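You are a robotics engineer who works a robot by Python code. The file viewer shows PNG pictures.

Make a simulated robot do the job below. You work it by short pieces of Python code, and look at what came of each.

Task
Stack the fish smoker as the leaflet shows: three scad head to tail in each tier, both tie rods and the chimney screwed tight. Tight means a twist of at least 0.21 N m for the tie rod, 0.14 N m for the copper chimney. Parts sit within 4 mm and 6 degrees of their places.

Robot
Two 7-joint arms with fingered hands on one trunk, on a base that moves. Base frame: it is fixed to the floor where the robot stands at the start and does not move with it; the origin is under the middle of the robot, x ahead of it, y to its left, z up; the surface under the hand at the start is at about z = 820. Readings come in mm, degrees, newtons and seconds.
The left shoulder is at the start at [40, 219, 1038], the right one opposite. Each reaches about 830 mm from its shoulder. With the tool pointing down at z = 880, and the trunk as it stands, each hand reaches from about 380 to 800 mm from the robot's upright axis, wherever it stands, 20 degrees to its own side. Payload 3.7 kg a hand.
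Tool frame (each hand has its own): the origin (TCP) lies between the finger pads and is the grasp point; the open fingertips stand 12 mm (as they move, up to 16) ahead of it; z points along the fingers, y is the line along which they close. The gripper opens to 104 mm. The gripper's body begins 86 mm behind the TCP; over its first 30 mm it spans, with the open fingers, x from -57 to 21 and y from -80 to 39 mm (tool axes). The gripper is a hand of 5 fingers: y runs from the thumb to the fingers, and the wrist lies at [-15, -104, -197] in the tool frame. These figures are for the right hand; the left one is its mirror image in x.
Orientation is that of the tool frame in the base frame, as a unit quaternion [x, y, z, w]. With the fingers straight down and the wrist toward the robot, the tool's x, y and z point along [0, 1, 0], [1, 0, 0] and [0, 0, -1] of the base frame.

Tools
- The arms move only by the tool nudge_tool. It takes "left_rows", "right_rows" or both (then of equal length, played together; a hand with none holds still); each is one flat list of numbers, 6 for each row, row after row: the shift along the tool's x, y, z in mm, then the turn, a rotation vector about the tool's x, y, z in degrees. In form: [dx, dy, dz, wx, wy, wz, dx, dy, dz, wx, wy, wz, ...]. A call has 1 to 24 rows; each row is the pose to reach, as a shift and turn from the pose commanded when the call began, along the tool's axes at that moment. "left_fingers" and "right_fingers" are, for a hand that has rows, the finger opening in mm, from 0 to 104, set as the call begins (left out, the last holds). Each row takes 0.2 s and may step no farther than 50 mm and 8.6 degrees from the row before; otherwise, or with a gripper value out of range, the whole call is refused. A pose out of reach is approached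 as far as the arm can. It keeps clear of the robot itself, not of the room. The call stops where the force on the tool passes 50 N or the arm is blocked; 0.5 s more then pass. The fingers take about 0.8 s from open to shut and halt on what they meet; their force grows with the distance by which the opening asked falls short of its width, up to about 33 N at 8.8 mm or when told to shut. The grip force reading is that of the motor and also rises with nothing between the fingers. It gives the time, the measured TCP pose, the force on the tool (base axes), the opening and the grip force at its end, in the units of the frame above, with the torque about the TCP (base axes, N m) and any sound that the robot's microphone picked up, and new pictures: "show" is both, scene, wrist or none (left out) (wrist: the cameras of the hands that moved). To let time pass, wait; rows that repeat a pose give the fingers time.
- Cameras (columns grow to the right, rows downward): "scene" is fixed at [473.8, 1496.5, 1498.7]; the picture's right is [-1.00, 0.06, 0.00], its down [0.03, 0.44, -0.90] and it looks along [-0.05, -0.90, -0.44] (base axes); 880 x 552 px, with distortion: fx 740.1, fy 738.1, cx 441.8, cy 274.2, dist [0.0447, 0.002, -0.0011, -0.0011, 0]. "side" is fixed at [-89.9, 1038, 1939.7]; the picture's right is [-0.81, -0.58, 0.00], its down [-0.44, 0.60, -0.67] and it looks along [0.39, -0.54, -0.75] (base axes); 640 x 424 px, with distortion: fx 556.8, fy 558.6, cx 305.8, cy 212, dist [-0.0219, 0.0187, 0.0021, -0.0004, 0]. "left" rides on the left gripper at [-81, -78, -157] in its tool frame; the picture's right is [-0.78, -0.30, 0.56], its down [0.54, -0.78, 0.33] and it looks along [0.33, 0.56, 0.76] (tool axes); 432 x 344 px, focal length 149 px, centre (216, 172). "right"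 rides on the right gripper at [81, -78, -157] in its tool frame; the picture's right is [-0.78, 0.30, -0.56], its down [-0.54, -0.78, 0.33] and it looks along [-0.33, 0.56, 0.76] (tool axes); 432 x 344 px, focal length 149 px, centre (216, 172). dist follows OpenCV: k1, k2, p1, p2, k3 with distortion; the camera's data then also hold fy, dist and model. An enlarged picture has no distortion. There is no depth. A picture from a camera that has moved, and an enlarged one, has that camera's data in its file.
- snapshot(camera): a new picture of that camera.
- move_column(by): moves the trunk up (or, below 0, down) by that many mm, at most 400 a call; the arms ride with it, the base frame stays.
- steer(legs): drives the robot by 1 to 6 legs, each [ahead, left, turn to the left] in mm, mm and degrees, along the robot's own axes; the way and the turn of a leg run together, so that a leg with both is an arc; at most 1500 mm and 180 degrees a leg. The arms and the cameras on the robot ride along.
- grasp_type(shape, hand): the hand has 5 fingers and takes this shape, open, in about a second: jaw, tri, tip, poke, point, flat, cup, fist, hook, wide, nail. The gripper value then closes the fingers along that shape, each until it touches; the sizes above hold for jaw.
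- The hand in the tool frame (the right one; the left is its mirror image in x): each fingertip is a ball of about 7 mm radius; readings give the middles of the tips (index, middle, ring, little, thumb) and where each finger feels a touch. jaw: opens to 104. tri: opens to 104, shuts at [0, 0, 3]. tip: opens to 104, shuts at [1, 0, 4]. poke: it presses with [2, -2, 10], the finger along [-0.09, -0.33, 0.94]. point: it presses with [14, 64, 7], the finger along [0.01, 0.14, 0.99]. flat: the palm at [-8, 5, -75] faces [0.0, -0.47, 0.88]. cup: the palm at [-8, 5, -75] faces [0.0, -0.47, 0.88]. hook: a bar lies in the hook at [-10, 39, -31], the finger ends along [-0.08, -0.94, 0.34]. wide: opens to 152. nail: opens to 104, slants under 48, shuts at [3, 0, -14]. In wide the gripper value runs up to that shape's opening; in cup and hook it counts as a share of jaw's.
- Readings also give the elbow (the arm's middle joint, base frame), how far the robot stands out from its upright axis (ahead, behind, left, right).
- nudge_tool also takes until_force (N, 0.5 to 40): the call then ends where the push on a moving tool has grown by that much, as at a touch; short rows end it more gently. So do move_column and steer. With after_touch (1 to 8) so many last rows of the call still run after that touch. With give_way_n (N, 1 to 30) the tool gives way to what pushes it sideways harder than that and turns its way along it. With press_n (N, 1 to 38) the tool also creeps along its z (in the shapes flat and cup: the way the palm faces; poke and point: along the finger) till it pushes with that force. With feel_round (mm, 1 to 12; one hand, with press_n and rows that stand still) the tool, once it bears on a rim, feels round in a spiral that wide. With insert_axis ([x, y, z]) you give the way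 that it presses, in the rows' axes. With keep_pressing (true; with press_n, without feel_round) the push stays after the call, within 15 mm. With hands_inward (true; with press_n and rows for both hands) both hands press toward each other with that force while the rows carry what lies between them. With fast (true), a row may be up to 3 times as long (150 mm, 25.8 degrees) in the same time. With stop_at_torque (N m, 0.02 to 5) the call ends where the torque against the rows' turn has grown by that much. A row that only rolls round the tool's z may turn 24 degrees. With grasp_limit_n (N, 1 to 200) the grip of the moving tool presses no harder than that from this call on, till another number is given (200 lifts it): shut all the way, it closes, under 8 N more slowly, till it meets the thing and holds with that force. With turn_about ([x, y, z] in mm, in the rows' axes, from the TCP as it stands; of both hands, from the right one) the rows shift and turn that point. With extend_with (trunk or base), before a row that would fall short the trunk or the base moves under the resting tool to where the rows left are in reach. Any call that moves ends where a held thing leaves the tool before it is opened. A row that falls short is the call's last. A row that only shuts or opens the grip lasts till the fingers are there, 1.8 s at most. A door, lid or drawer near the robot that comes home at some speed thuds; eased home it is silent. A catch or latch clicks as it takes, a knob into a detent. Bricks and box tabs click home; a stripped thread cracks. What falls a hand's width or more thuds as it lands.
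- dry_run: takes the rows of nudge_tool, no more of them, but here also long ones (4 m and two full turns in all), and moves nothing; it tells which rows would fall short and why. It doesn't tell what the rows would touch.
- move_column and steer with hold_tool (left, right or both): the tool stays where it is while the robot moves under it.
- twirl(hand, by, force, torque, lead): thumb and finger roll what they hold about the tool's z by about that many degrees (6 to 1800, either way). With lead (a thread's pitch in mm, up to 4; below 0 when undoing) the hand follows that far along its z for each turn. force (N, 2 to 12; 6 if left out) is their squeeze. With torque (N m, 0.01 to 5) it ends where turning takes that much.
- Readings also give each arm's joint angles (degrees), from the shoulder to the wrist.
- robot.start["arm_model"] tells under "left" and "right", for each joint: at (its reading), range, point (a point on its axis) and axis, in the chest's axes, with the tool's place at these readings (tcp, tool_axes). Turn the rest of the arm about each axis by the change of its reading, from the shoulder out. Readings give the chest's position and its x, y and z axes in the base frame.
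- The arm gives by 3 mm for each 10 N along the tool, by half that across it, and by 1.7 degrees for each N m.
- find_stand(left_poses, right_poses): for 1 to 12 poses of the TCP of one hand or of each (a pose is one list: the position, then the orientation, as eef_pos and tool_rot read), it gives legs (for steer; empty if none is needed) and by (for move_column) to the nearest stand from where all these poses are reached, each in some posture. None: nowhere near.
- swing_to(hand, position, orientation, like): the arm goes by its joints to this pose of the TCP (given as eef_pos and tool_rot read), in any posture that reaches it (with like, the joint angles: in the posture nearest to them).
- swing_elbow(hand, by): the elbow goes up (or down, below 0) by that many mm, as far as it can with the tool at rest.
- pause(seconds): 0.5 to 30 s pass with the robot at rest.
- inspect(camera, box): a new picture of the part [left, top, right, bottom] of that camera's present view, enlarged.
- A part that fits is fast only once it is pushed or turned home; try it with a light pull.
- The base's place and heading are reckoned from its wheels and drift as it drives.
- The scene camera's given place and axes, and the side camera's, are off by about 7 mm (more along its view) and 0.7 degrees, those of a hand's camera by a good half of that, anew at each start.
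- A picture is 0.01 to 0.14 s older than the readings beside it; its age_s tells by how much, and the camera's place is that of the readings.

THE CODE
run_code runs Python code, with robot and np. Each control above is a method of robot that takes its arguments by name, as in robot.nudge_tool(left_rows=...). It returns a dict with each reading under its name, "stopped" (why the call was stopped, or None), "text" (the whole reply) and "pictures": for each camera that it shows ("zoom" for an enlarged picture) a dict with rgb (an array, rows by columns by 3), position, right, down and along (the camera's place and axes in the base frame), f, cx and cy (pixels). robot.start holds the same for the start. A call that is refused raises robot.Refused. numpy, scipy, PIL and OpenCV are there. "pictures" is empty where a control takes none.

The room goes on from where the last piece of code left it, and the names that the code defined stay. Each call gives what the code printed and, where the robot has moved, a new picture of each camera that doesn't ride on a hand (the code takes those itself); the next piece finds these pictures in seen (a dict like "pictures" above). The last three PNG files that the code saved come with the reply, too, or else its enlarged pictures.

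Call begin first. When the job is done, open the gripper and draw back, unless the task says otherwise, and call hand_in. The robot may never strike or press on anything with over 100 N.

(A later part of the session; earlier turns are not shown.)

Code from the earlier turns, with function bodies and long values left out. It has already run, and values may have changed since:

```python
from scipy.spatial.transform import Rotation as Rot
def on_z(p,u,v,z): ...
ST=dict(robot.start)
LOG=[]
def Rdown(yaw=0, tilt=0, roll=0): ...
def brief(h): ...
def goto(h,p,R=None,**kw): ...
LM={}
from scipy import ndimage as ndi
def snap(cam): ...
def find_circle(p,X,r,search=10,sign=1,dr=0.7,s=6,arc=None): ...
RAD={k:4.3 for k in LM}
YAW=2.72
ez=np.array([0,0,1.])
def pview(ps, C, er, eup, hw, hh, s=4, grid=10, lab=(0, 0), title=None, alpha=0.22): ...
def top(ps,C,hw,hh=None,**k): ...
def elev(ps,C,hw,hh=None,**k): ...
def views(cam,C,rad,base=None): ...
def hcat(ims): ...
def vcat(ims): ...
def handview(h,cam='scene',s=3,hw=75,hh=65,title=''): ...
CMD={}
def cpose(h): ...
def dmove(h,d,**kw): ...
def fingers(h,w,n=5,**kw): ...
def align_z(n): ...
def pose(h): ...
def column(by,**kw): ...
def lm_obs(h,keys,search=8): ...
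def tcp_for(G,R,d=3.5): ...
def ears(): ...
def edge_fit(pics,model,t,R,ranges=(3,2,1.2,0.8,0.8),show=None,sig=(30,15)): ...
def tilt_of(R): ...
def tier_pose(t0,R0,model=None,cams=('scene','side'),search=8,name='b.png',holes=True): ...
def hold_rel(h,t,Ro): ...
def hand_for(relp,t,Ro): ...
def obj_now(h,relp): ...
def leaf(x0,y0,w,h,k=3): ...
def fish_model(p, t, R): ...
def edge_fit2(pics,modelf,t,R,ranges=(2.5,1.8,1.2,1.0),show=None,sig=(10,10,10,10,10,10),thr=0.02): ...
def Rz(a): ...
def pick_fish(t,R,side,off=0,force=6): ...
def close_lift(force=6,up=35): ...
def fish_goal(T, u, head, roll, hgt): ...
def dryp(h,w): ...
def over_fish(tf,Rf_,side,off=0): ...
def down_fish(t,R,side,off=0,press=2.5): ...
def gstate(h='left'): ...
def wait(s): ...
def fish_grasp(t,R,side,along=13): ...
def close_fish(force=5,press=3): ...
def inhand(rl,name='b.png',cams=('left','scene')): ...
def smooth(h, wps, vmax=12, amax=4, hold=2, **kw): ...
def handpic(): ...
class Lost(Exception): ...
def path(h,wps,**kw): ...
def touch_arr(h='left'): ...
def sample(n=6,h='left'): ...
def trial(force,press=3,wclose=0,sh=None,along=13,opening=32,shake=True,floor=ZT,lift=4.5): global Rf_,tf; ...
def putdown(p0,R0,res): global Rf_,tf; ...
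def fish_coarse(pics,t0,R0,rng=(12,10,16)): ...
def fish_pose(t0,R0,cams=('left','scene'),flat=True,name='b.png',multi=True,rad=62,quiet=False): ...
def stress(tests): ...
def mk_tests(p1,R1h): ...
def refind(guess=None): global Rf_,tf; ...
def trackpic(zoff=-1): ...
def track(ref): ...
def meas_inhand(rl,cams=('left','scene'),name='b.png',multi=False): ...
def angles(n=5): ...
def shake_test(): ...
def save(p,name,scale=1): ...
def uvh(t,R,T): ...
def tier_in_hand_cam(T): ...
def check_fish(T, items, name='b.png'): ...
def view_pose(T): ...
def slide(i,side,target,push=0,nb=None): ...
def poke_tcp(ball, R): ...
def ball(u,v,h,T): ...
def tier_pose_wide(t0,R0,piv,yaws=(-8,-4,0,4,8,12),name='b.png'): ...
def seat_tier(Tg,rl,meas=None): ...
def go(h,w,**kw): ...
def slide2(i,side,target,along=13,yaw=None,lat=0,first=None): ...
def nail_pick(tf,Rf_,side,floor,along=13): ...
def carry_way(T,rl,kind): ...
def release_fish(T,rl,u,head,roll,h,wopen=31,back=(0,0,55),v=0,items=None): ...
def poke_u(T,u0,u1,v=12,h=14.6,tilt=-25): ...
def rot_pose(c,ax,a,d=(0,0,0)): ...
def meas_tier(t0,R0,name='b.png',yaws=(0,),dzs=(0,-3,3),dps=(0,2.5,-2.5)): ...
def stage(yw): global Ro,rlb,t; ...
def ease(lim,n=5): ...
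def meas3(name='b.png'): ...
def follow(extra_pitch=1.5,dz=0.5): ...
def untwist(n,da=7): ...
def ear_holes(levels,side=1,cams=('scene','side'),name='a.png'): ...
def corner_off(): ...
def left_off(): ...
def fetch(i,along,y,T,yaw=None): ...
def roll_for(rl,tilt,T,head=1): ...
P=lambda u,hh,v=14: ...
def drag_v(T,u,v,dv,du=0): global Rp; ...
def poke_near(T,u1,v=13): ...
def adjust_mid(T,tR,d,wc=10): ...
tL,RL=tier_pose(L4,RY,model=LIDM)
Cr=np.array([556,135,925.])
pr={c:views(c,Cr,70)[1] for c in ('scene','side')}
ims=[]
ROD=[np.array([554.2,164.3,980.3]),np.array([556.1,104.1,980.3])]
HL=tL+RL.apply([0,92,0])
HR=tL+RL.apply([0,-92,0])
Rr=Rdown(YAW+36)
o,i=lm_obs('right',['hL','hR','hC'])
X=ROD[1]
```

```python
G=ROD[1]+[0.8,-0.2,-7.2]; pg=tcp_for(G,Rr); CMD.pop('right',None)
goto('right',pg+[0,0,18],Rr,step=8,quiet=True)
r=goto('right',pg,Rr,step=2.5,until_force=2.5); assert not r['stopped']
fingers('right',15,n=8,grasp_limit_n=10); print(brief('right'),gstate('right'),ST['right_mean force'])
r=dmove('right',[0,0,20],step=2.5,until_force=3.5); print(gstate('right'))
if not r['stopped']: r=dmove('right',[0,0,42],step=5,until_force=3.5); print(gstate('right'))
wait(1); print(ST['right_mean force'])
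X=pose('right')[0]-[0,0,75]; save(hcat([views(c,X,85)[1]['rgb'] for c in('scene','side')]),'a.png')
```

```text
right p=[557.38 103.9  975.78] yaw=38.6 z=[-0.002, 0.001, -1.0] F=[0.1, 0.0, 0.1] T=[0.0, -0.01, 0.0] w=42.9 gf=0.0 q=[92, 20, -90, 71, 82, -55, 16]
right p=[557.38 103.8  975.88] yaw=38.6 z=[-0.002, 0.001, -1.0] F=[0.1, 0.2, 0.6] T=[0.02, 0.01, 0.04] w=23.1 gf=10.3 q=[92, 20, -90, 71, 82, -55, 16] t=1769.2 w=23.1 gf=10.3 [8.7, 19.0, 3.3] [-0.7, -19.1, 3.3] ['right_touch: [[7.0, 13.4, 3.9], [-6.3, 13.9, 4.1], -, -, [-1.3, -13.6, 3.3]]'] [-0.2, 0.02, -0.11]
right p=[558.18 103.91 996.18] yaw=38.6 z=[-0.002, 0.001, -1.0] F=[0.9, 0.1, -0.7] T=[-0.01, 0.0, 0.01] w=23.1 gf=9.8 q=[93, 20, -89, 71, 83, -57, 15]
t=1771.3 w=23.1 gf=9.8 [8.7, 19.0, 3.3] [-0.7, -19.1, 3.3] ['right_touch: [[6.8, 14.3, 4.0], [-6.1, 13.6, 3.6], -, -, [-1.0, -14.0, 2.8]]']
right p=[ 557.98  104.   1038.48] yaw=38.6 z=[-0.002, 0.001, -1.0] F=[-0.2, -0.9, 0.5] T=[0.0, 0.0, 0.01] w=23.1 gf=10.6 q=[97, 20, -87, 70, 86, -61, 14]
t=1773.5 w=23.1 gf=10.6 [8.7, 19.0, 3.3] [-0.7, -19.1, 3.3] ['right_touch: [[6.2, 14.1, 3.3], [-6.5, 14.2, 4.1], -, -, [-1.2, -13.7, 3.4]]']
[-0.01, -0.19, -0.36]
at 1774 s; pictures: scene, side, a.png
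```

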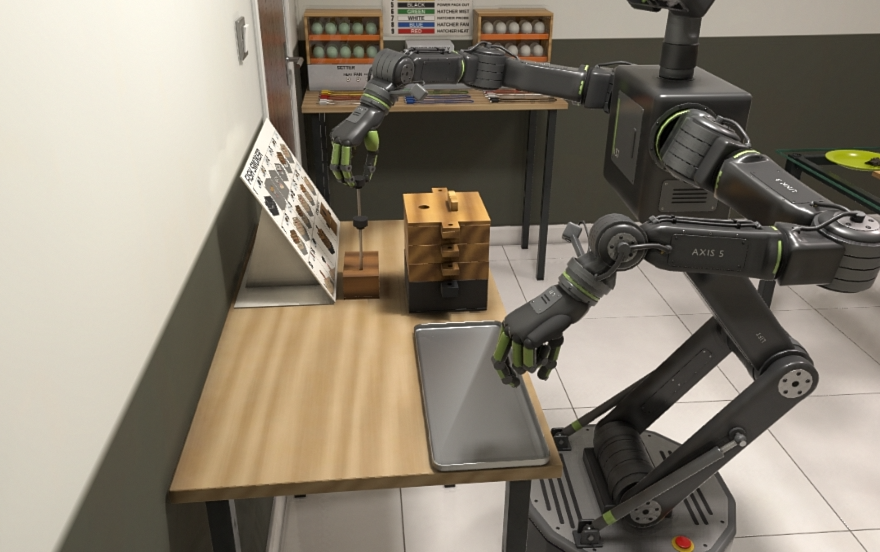

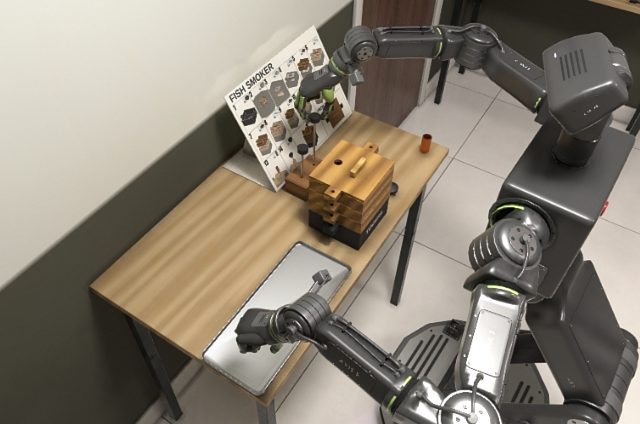

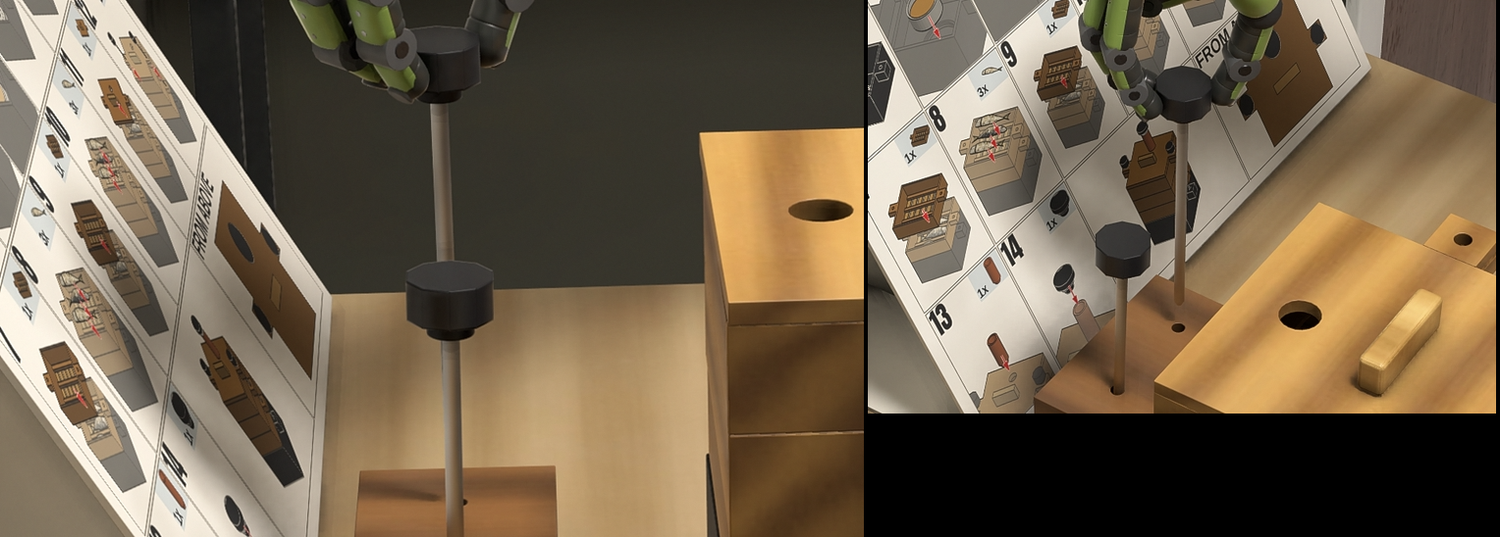

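```python
p0,R0=cpose('right')
go('right',[(np.array([p0[0]-5,p0[1],1185.]),Rr),(np.array([HR[0],HR[1],1185.]),Rr),(np.array([HR[0],HR[1],1172.]),Rr)],vmax=18,amax=5); print(gstate('right'))
X=HR+[0,0,15]
ps=views('scene',X,25)[1]; pd=views('side',X,25)[1]
def vplane(p,X,hw,hh,s=8,title=None):
    d=X-p['position']; d[2]=0; d/=np.linalg.norm(d); er=np.cross(d,ez)
    return pview([p],X,er,ez,hw,hh,s=s,lab=(0,X[2]),grid=5,title=title)
X2=HR+[0,0,85]; ps2=views('scene',X2,75)[1]; pd2=views('side',X2,75)[1]
save(hcat([vplane(ps,X,15,25,12),vplane(pd,X,15,25,12),vplane(ps2,X2,25,95,3.2),vplane(pd2,X2,25,95,3.2)]),'a.png')
```

```text
right p=[ 397.03   90.14 1170.48] yaw=39.1 z=[-0.002, 0.001, -1.0] F=[0.5, -1.6, -0.4] T=[0.0, 0.03, 0.01] w=23.6 gf=10.1 q=[114, 32, -81, 102, 94, -76, 36]
t=1779.3 w=23.6 gf=10.1 [8.7, 19.0, 3.3] [-0.7, -19.1, 3.3] ['right_touch: [[7.7, 14.8, 3.9], [-6.4, 14.3, 4.1], -, -, [0.3, -12.9, 2.6]]']
at 1779 s; pictures: scene, side, a.png
```

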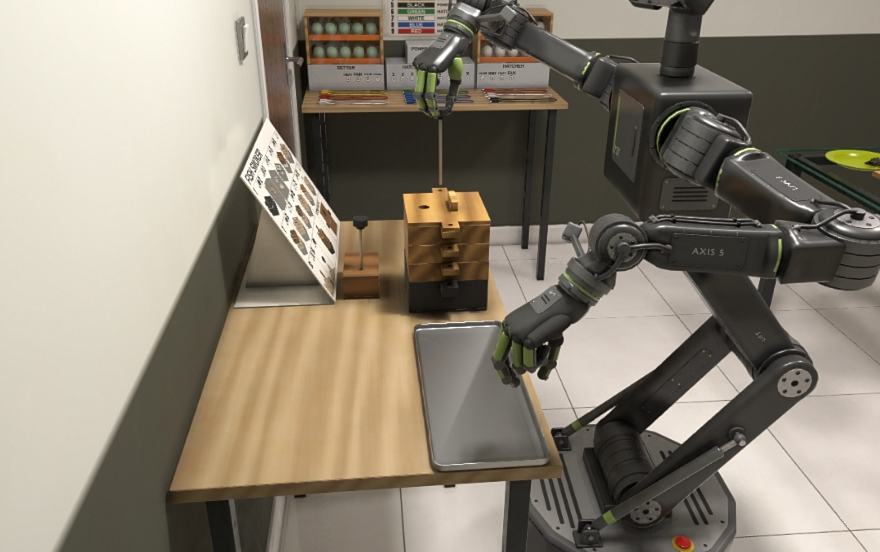

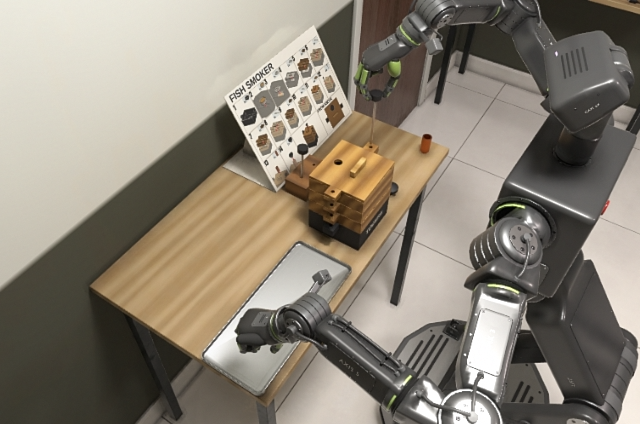

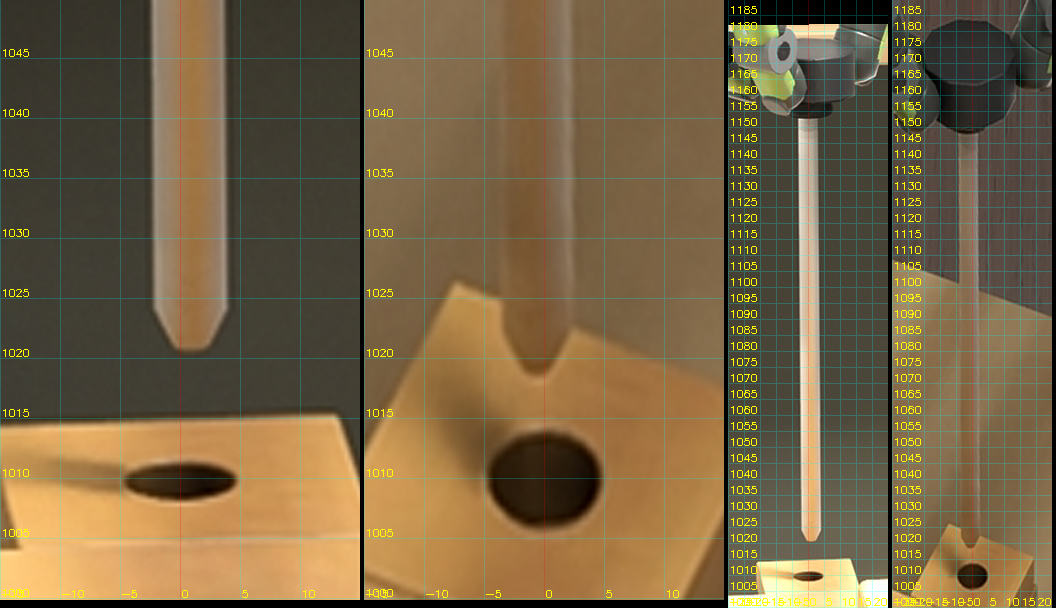

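```python
def shaft_off(p,X,z0,z1,r=3.0,rng=5):
    Xc=np.array([X[0],X[1],(z0+z1)/2]); d=Xc-p['position']; d[2]=0; d/=np.linalg.norm(d); er=np.cross(d,ez); s=10; hw=rng+r+2
    im=np.asarray(pview([p],Xc,er,ez,hw,(z1-z0)/2,s=s,grid=0)).astype(float)
    g=np.linalg.norm(ndi.gaussian_filter1d(ndi.uniform_filter1d(im,15,axis=0),2,axis=1,order=1),axis=2); g=np.sqrt(g).mean(0)
    cs=np.arange(-rng,rng,0.05); f=lambda x: np.interp((x+hw)*s,np.arange(len(g)),g)
    sc=np.minimum(f(cs-r),f(cs+r))+0.3*(f(cs-r)+f(cs+r)); return cs[sc.argmax()],er
def rod_meas(H,ztip,cams=('scene','side','right'),show=True,span=120):
    A=[];b=[];ims=[]
    for c in cams:
        p=views(c,H+[0,0,(ztip-H[2])/2+12],28)[1]; Y,rr_,sc,vis=find_circle(p,H,4.4,4,1,0.3,s=8); dH=(Y-H) if sc>0.6 else np.zeros(3)
        q=dict(p); q['position']=p['position']-dH
        o1,er=shaft_off(q,H,ztip+6,ztip+20)
        p2=views(c,np.array([H[0],H[1],ztip+span-20]),30)[1]; q2=dict(p2); q2['position']=p2['position']-dH
        o2,er2=shaft_off(q2,H,ztip+span-35,ztip+span-10)
        print(c,'hole',dH[:2].round(1),round(sc,2),'low %.2f high %.2f'%(o1,o2)); A.append(er[:2]); b.append([o1,o2])
        ims+=[vplane(q,np.array([H[0],H[1],ztip+5]),12,25,8,c),vplane(q2,np.array([H[0],H[1],ztip+span-22]),10,25,8)]
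    x,res,_,_=np.linalg.lstsq(np.array(A),np.array(b),rcond=None); lo,hi=x[:,0],x[:,1]; sl=(hi-lo)/(span-22.5-13)
    tip=lo-13*sl; print('tip off',tip.round(2),'lean deg (top toward +x,+y)',np.degrees(sl).round(2),'res',res.round(2))
    if show: save(hcat(ims),'a.png')
    return tip,sl
tip,sl=rod_meas(HR,1021)
```

```text
scene hole [0.1 0.3] 0.78 low 0.90 high 0.20
side hole [-0.   0.1] 0.87 low -0.30 high -1.10
right hole [ 0.6 -1. ] 0.75 low -2.90 high -2.80
tip off [-1.05  2.98] lean deg (top toward +x,+y) [ 0.55 -0.1 ] res [0.1  0.01]
at 1779 s; pictures: a.png
```

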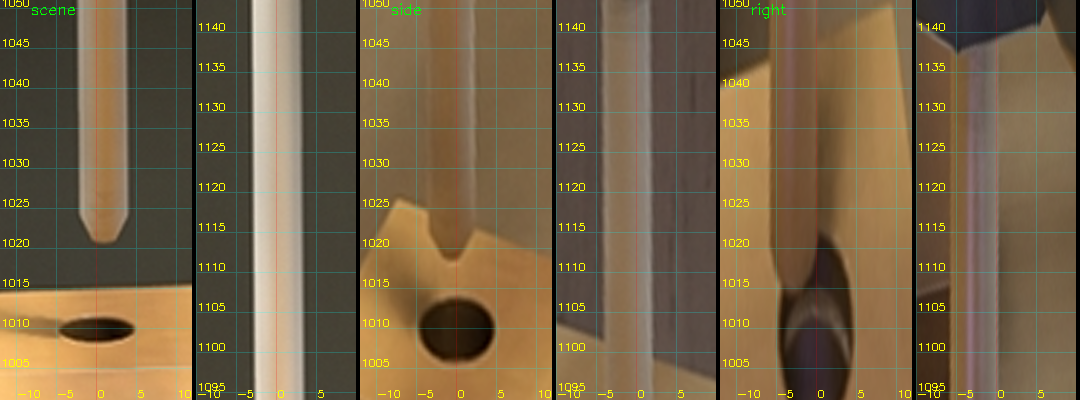

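```python
def rod_align(H,ztip,tip,sl,aim,dz=0):
    p0,R0=cpose('right'); Tp=np.array([H[0]+tip[0],H[1]+tip[1],ztip]); n=np.array([sl[0],sl[1],1.]); Q=align_z(n/np.linalg.norm(n))
    goto('right',np.array([aim[0],aim[1],ztip+dz])+Q.apply(p0-Tp),Q*R0,step=2,astep=1,hold=3,quiet=True)
aimR=np.array([396.6,91.6])
rod_align(HR,1021,tip,sl,aimR,-5)
tip,sl=rod_meas(HR,1016)
if np.linalg.norm(HR[:2]+tip-aimR)>0.7 or np.abs(np.degrees(sl)).max()>0.35:
    rod_align(HR,1016,tip,sl,aimR); tip,sl=rod_meas(HR,1016)
assert np.linalg.norm(tip)<1.6
for dz in (-32,-37,-37):
    r=dmove('right',[0,0,dz],step=3,until_force=3); 
    if r['stopped']: break
wait(1); print(ST['right_mean force'],ST['right_wrist_torque'],gstate('right'))
```

```text
scene hole [0.1 0.2] 0.79 low -0.10 high -0.10
side hole [ 0.  -0.1] 0.87 low -0.20 high -0.20
right hole [ 2.4 -1. ] 0.72 low -0.30 high -0.30
tip off [0.1  0.28] lean deg (top toward +x,+y) [0. 0.] res [0. 0.]
  > stopped in row 5 (right hand): the force on the tool changed by as much as was asked; the commanded pose now lies on the row's line, as far along as the tool got
STOPPED: stopped in row 5 (right hand): the force on the tool changed by as much as was asked; the commanded pose now lies on the row's line, as far along as the tool got
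right p=[ 395.23   88.13 1158.58] yaw=39.1 z=[0.006, -0.001, -1.0] F=[0.2, 0.7, 0.5] T=[0.0, -0.02, 0.02] w=23.8 gf=10.0 q=[113, 33, -81, 104, 92, -75, 36]
[-0.06, -0.15, 0.58] [-0.03, 0.03, 0.06] t=1783.1 w=24.1 gf=10.5 [8.7, 19.0, 3.3] [-0.9, -18.5, 2.3] ['right_touch: [[7.1, 14.7, 4.7], [-6.2, 13.8, 4.2], -, -, [-1.3, -13.4, 3.1]]']
at 1783 s; pictures: scene, side, a.png
```

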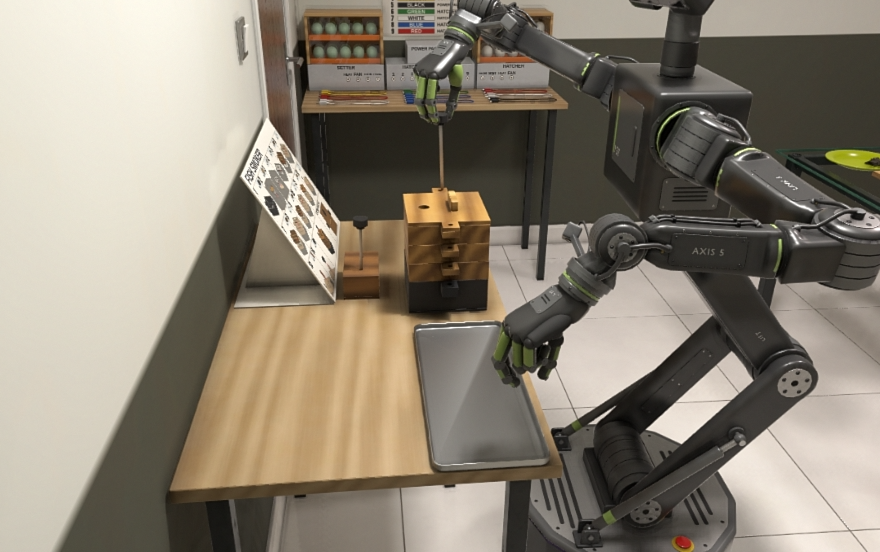

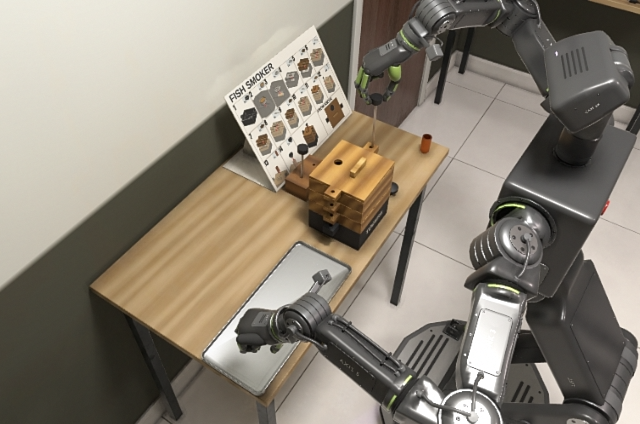

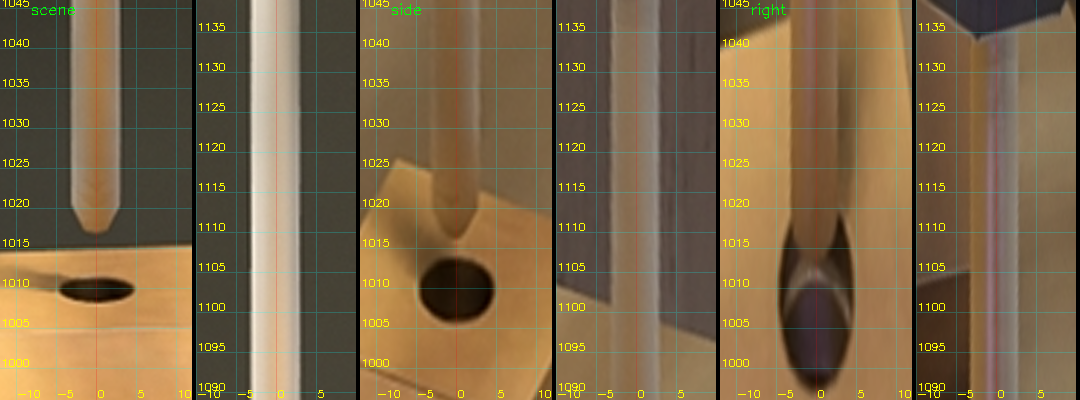

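```python
tip,sl=rod_meas(HR,1009.5); print(LOG[-3][:300])
```

```text
scene hole [ 0.6 -0. ] 0.71 low 4.80 high 1.90
side hole [0.1 0. ] 0.64 low 4.10 high 1.50
right hole [0. 0.] 0.42 low 1.50 high 1.30
tip off [-5.02 -0.77] lean deg (top toward +x,+y) [ 1.99 -0.09] res [0.22 0.28]
time_s: 1780.6
left_eef_pos: [303.4, 636.9, 931.1]
left_tool_rot: [0.643, 0.766, -0.001, -0.002]
left_wrist_force: [-0.1, -0.4, -0.7]
left_mean force: [-0.07, -0.26, -0.6]
left_wrist_torque: [0.0, 0.0, -0.01]
left_gripper_width: 27.9
left_finger_force: 0.0
left_shape: tri
left_fingertips: [[-9.0, 21
at 1783 s; pictures: a.png
```

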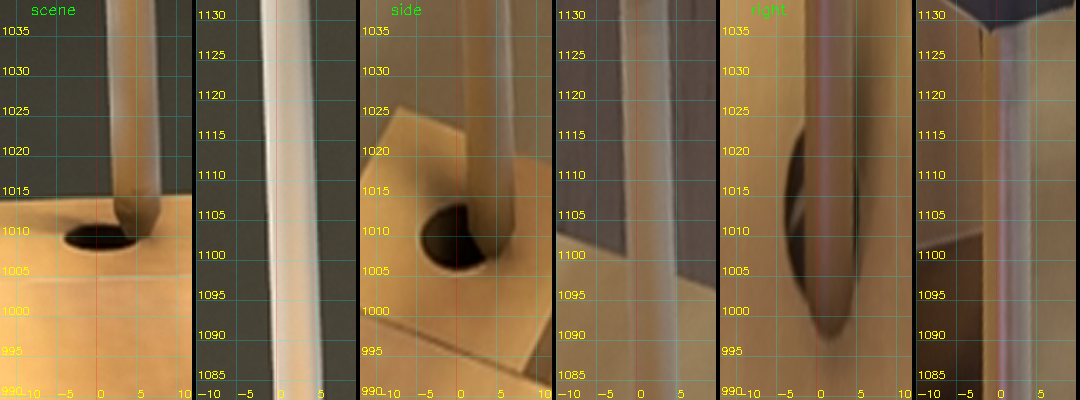

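```python
dmove('right',[0,0,4],step=1,hold=3,quiet=True)
zt=lambda: pose('right')[0][2]-149.0
for k in range(3):
    z=zt(); tip,sl=rod_meas(HR,z); print(brief('right'))
    if np.linalg.norm(HR[:2]+tip-aimR)<0.8 and np.abs(np.degrees(sl)).max()<0.45: break
    rod_align(HR,z,tip,sl,aimR,1012.5-z)
for k in range(4):
    r=dmove('right',[0,0,-2.5],step=0.8,hold=1,until_force=2.5)
    if r['stopped']: break
tip,sl=rod_meas(HR,1009.5)
```

```text
scene hole [0.  0.3] 0.81 low 2.20 high 0.50
side hole [-0.1  0.1] 0.74 low 1.90 high 0.50
right hole [ 0.5 -1. ] 0.67 low 0.10 high 0.10
tip off [-2.47  0.22] lean deg (top toward +x,+y) [ 1.15 -0.15] res [0. 0.]
right p=[ 396.53   87.94 1162.48] yaw=39.1 z=[0.013, -0.002, -1.0] F=[-0.2, -0.5, -0.3] T=[0.0, -0.06, 0.0] w=23.5 gf=9.6 q=[113, 33, -81, 104, 92, -75, 36]
scene hole [0.1 0.3] 0.81 low 1.30 high 0.80
side hole [-0.1 -0. ] 0.75 low 1.10 high 0.70
right hole [ 2.4 -0.9] 0.69 low 0.10 high 0.10
tip off [-1.36  0.09] lean deg (top toward +x,+y) [ 0.33 -0.05] res [0. 0.]
right p=[ 395.33   88.33 1162.08] yaw=39.1 z=[0.029, -0.005, -1.0] F=[-0.3, -0.5, -0.5] T=[0.0, -0.01, 0.01] w=23.5 gf=9.6 q=[113, 33, -81, 105, 91, -75, 37]
scene hole [0.1 0.3] 0.75 low 0.10 high 0.40
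side hole [ 0.  -0.1] 0.73 low -0.00 high 0.10
right hole [ 2.3 -0.1] 0.71 low -0.20 high -0.30
tip off [-0.06  0.19] lean deg (top toward +x,+y) [-0.17  0.11] res [0. 0.]
right p=[ 395.33   88.73 1160.28] yaw=39.1 z=[0.039, -0.007, -0.999] F=[-0.5, -1.5, -0.6] T=[0.0, 0.01, -0.02] w=23.5 gf=10.5 q=[113, 33, -82, 105, 91, -75, 37]
right p=[ 394.93   88.53 1159.28] yaw=39.1 z=[0.039, -0.007, -0.999] F=[0.0, -0.3, -0.3] T=[-0.02, 0.02, -0.02] w=23.5 gf=10.2 q=[113, 34, -82, 106, 91, -74, 37]
right p=[ 396.04   87.34 1156.28] yaw=39.1 z=[0.038, -0.009, -0.999] F=[0.6, 0.3, -0.4] T=[0.01, 0.02, -0.03] w=23.4 gf=10.2 q=[113, 34, -82, 106, 90, -74, 38]
right p=[ 397.23   88.84 1153.58] yaw=39.1 z=[0.038, -0.009, -0.999] F=[0.3, -0.3, -0.7] T=[-0.03, 0.0, 0.01] w=23.0 gf=10.0 q=[113, 34, -82, 106, 90, -74, 38]
right p=[ 395.33   87.83 1152.08] yaw=39.1 z=[0.038, -0.009, -0.999] F=[-0.1, -0.8, -1.1] T=[0.04, 0.02, 0.0] w=22.9 gf=10.3 q=[112, 34, -82, 106, 90, -74, 38]
scene hole [0. 0.] 0.55 low -1.20 high -0.20
side hole [-0. -0.] 0.69 low -1.60 high -0.10
right hole [ 1.5 -1.3] 0.74 low -1.10 high -0.00
tip off [1.45 1.11] lean deg (top toward +x,+y) [-0.75 -0.67] res [0. 0.]
at 1792 s; pictures: scene, side, a.png
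```

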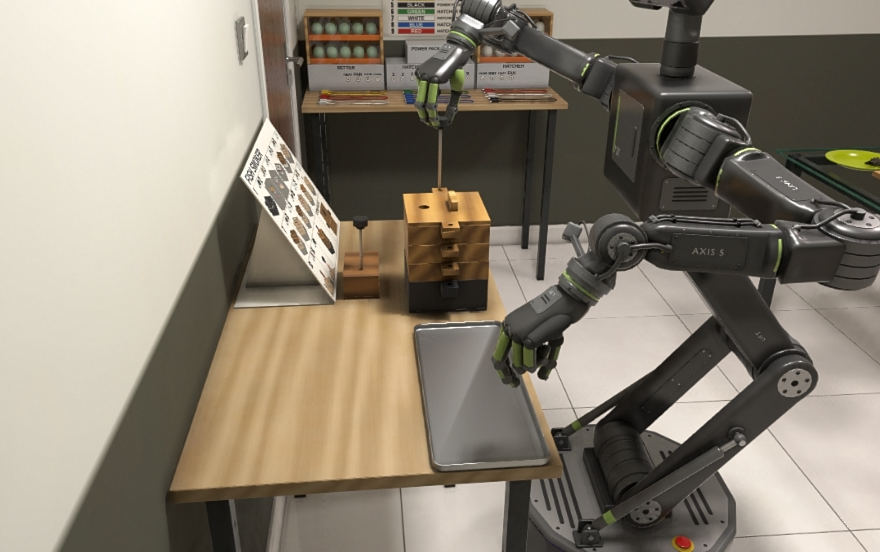

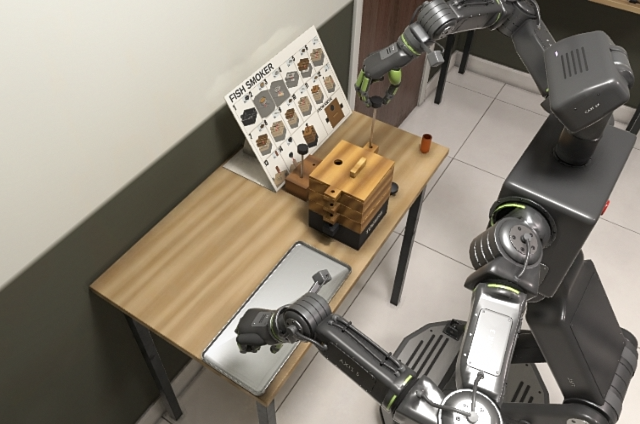

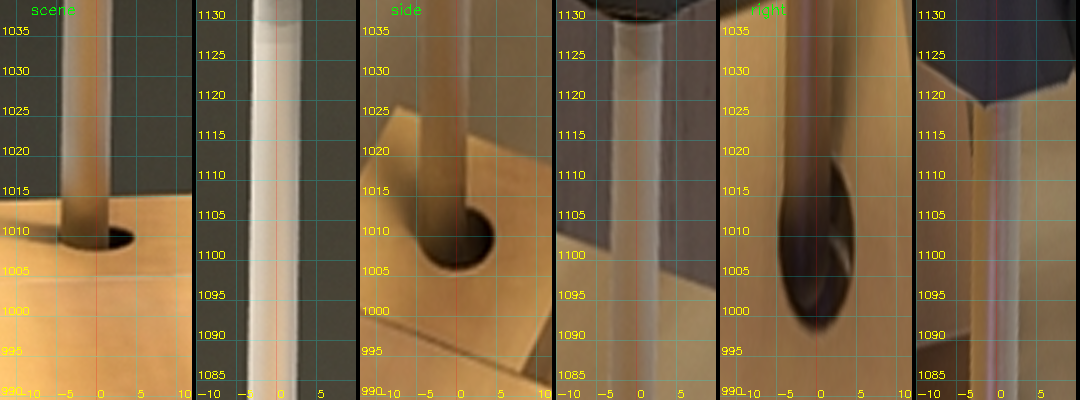

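```python
print(brief('right'), zt(), cpose('right'))
tip,sl=rod_meas(HR,zt()+8,span=112)
save(snap('scene'),'b.png') if False else None
```

```text
right p=[ 395.33   87.83 1152.08] yaw=39.1 z=[0.038, -0.009, -0.999] F=[-0.1, -0.8, -1.1] T=[0.04, 0.02, 0.0] w=22.9 gf=10.3 q=[112, 34, -82, 106, 90, -74, 38] 1003.0773057834101 (array([ 395.74,   88.27, 1151.45]), Rotation.from_matrix(array([[-0.63,  0.78,  0.04],
                            [ 0.78,  0.63, -0.01],
                            [-0.03,  0.02, -1.  ]])))
scene hole [0. 0.] 0.58 low -1.20 high -0.30
side hole [-0. -0.] 0.69 low -1.60 high -0.20
right hole [ 1.5 -1.3] 0.74 low -1.10 high -0.20
tip off [1.45 1.09] lean deg (top toward +x,+y) [-0.77 -0.62] res [0.   0.01]
at 1792 s; pictures: a.png
```

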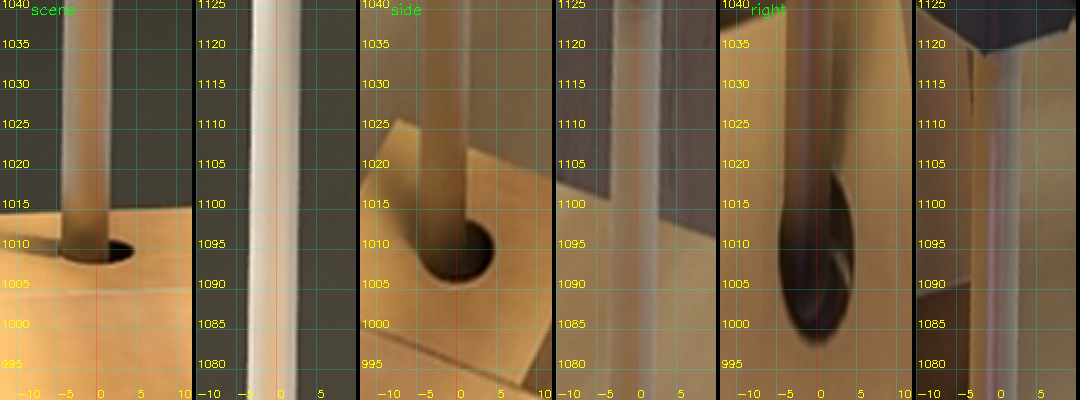

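```python
dmove('right',[-0.2,-0.2,-18],step=3,until_force=2.5); print(zt(), gstate('right'))
tip,sl=rod_meas(HR,1011,span=95)
```

```text
right p=[ 394.33   88.33 1133.28] yaw=39.1 z=[0.038, -0.009, -0.999] F=[0.0, 0.5, 0.1] T=[0.02, -0.06, 0.01] w=23.1 gf=9.7 q=[111, 34, -83, 108, 88, -73, 39]
984.2773057834102 t=1793.2 w=23.1 gf=9.7 [9.6, 18.0, 3.9] [-1.1, -18.7, 3.2] ['right_touch: [[7.1, 13.4, 3.4], [-7.1, 14.6, 4.0], -, -, [-0.9, -13.9, 2.9]]']
scene hole [0.  0.1] 0.65 low 0.10 high 0.80
side hole [ 0.1 -0.2] 0.68 low -0.10 high 0.70
right hole [ 2.9 -0.1] 0.73 low -0.20 high 0.40
tip off [0.1  0.34] lean deg (top toward +x,+y) [-0.67 -0.48] res [0.   0.01]
at 1793 s; pictures: scene, side, a.png
```

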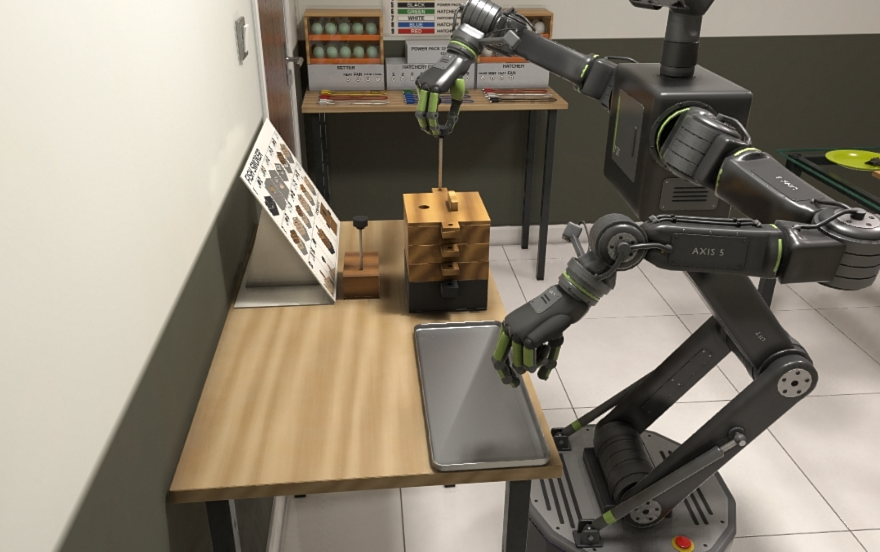

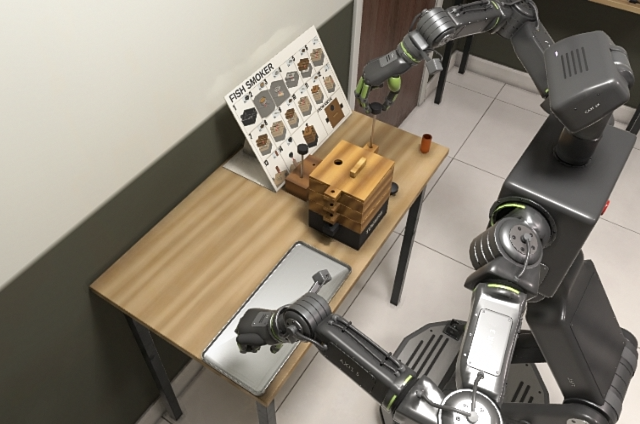

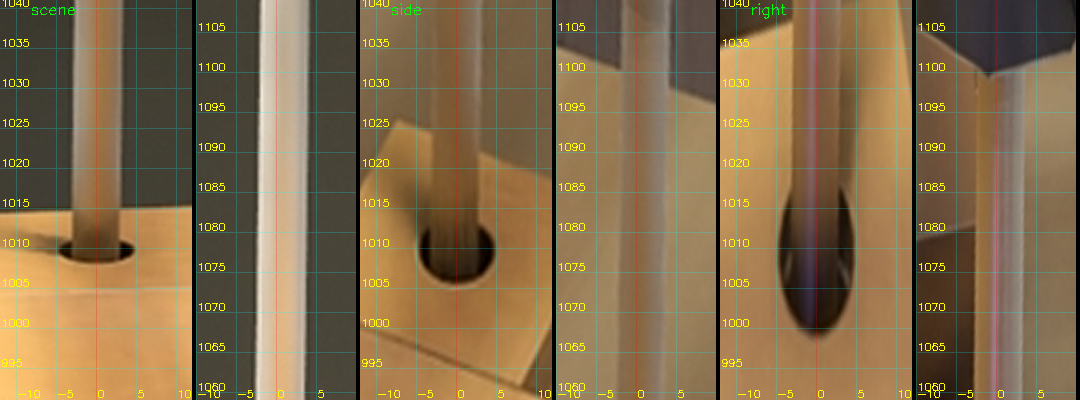

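```python
dmove('right',[0,0,-35],step=3,until_force=2.5); print(zt(), gstate('right'))
tip,sl=rod_meas(HR,1011,span=62)
```

```text
right p=[ 396.13   89.44 1096.98] yaw=39.1 z=[0.039, -0.007, -0.999] F=[0.4, 0.5, -0.8] T=[0.04, -0.01, 0.02] w=23.6 gf=9.5 q=[107, 36, -85, 112, 83, -70, 41]
947.9773057834102 t=1796.1 w=23.6 gf=9.5 [9.6, 18.0, 3.9] [-1.3, -18.8, 1.6] ['right_touch: [[7.1, 14.0, 3.7], [-7.4, 13.5, 4.6], -, -, [-1.5, -14.9, 3.4]]']
scene hole [0.1 0.1] 0.64 low 0.20 high 0.40
side hole [ 0.  -0.1] 0.69 low 0.70 high 0.70
right hole [ 0.5 -0.3] 0.71 low 0.60 high 0.80
tip off [-0.29 -0.56] lean deg (top toward +x,+y) [-0.2  -0.26] res [0.03 0.  ]
at 1796 s; pictures: scene, side, a.png
```

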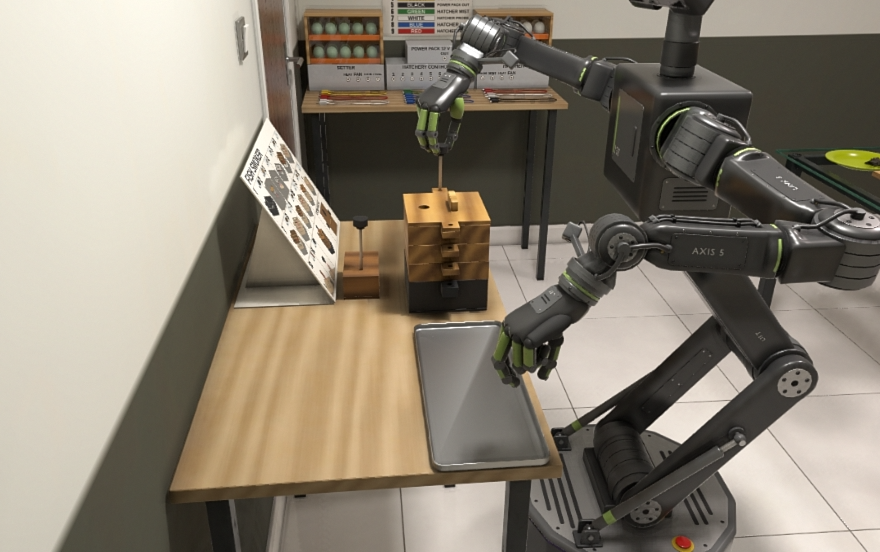

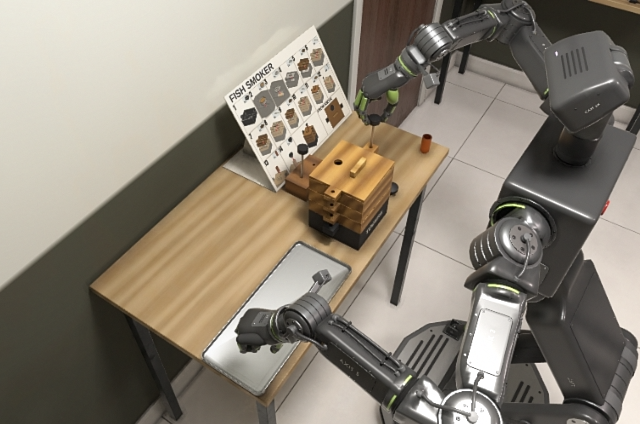

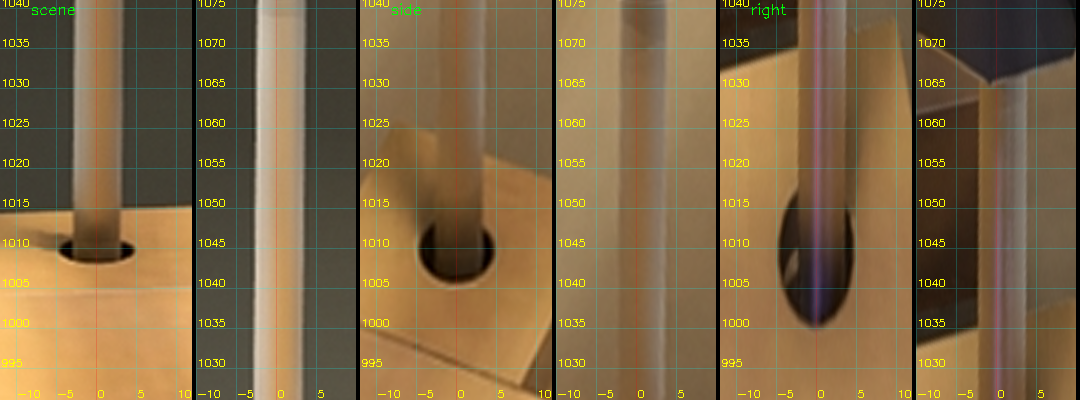

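```python
r=dmove('right',[0,0,-45],step=3,until_force=2.5); print(zt(), gstate('right'))
if not r['stopped']:
    r=dmove('right',[0,0,-22],step=1.5,until_force=2.5); print(zt(), gstate('right'))
ims=[]
for c in ('scene','side','right'):
    p=views(c,HR+[0,0,20],40)[1]; ims.append(vplane(p,HR+[0,0,20],25,35,6,c))
save(hcat(ims),'a.png')
```

```text
right p=[ 394.72   90.33 1051.38] yaw=39.1 z=[0.039, -0.007, -0.999] F=[0.8, -0.7, -0.4] T=[0.01, 0.02, -0.02] w=23.6 gf=10.3 q=[103, 36, -88, 115, 76, -66, 45]
902.3773057834103 t=1799.5 w=23.6 gf=10.3 [9.6, 18.0, 3.9] [-1.3, -18.8, 1.6] ['right_touch: [[7.0, 14.2, 4.0], [-6.8, 14.5, 3.8], -, -, [-1.0, -14.0, 2.6]]']
right p=[ 396.43   89.04 1031.48] yaw=39.1 z=[0.039, -0.007, -0.999] F=[0.6, 0.8, 0.0] T=[0.0, -0.02, 0.0] w=23.6 gf=10.2 q=[100, 36, -90, 116, 73, -65, 46]
882.4773057834102 t=1802.8 w=23.6 gf=10.2 [8.1, 19.2, 3.8] [-1.3, -18.8, 1.6] ['right_touch: [[7.7, 13.8, 4.3], [-6.7, 13.8, 4.0], -, -, [-0.9, -13.8, 3.3]]']
at 1803 s; pictures: scene, side, a.png
```

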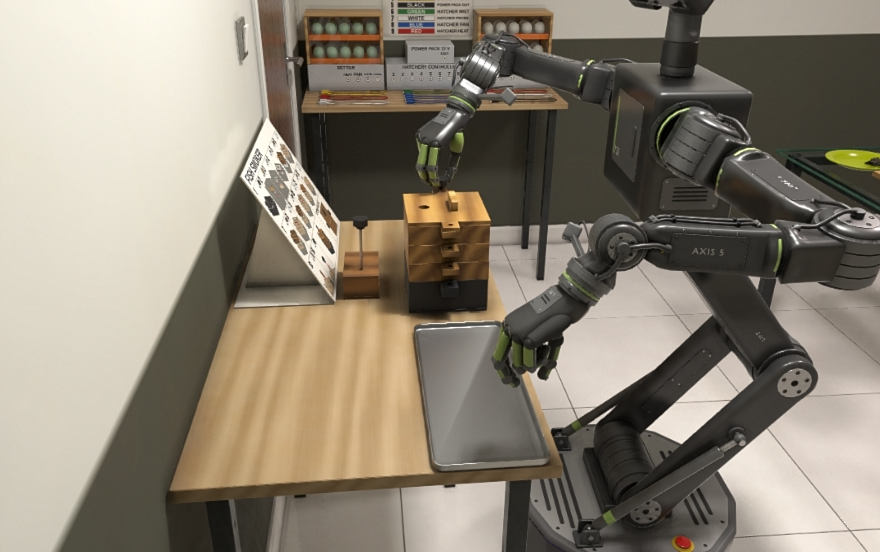

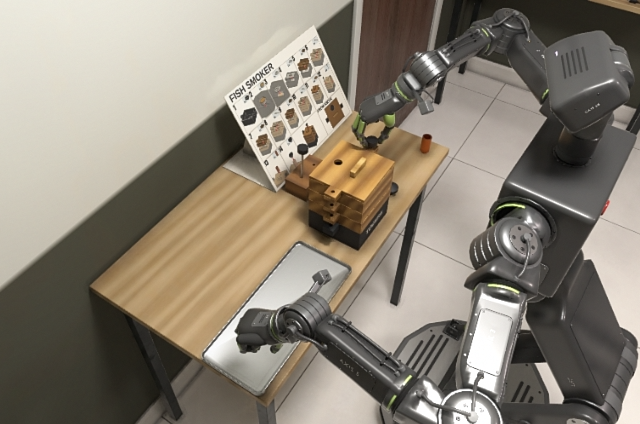

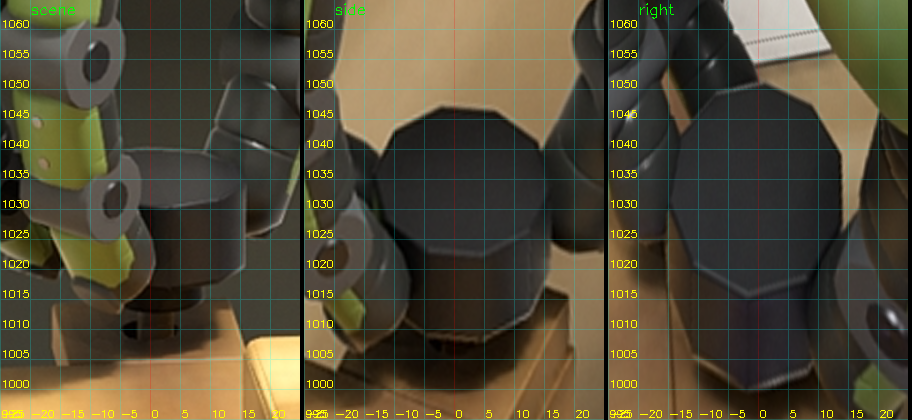

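```python
def knobview(H,cams=('scene','side','right'),name='a.png'):
    ims=[]
    for c in cams:
        p=views(c,H+[0,0,15],35)[1]; ims.append(vplane(p,H+[0,0,15],24,26,8,c))
    save(hcat(ims),name)
r=dmove('right',[0,0,-6],step=0.5,until_force=2.5); print(zt(), gstate('right'))
wait(0.6); print(brief('right'))
knobview(HR)
```

```text
> stopped in row 4 (right hand): the force on the tool changed by as much as was asked; the commanded pose now lies on the row's line, as far along as the tool got
STOPPED: stopped in row 4 (right hand): the force on the tool changed by as much as was asked; the commanded pose now lies on the row's line, as far along as the tool got
right p=[ 394.33   89.63 1029.18] yaw=39.1 z=[0.039, -0.007, -0.999] F=[0.0, 0.9, -1.6] T=[0.04, 0.01, -0.02] w=23.6 gf=10.3 q=[100, 36, -90, 116, 72, -65, 46]
880.1773057834102 t=1804.1 w=23.6 gf=10.3 [8.1, 19.2, 3.8] [-1.3, -18.8, 1.6] ['right_touch: [[6.8, 13.5, 4.2], [-6.9, 14.3, 3.7], -, -, [-0.9, -12.9, 2.2]]']
right p=[ 394.33   89.63 1029.28] yaw=39.1 z=[0.039, -0.007, -0.999] F=[0.7, 0.8, -1.6] T=[0.03, 0.02, -0.01] w=23.6 gf=10.3 q=[100, 36, -90, 116, 72, -65, 46]
at 1805 s; pictures: scene, side, a.png
```

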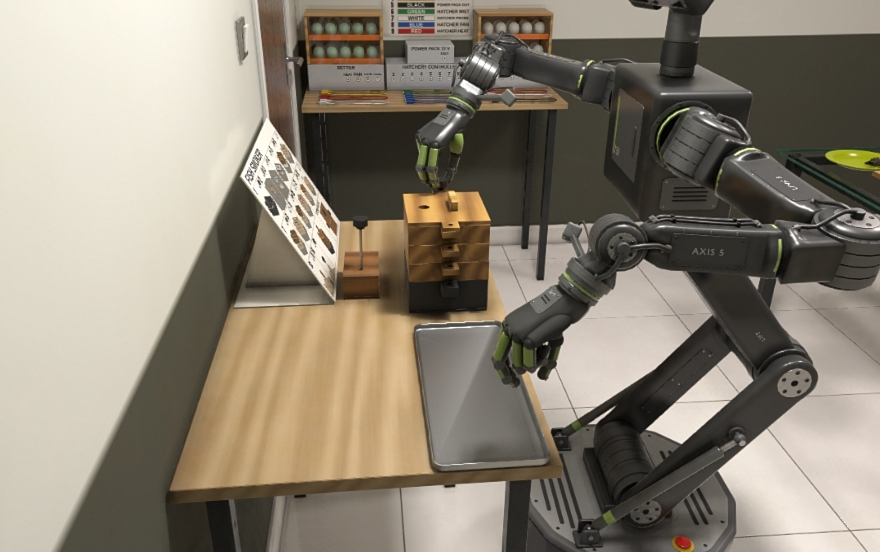

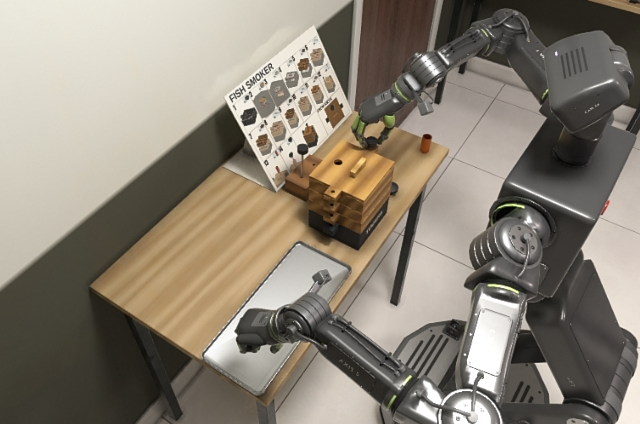

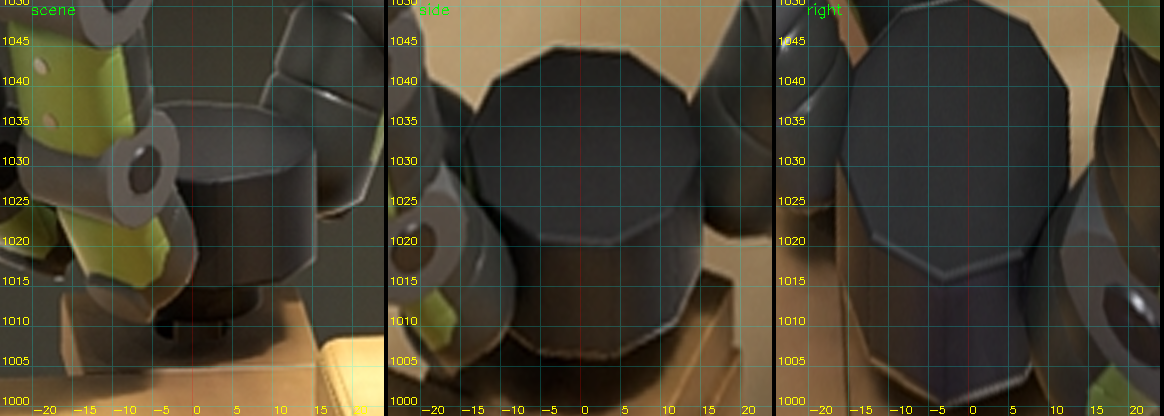

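```python
def turn_wps(h,C,ang,dz=0,n=None):
    p0,R0=cpose(h); n=n or max(1,int(abs(ang)/5)); w=[]
    for i in range(1,n+1):
        Q=Rot.from_euler('z',ang*i/n,degrees=True); c=np.array([C[0],C[1],p0[2]])
        w.append((c+Q.apply(p0-c)+[0,0,dz*i/n],Q*R0))
    return w
AX=np.array([396.5,91.4])
print(cpose('right')[0])
for a in (-60,-90,-120,30,60):
    print(a,dryp('right',turn_wps('right',AX,a,n=4)))
```

```text
[ 394.33   89.63 1029.28]
-60 every row is in reach
-90 every row is in reach
-120 every row is in reach
30 every row is in reach
60 every row is in reach
at 1805 s; pictures: scene, side
```

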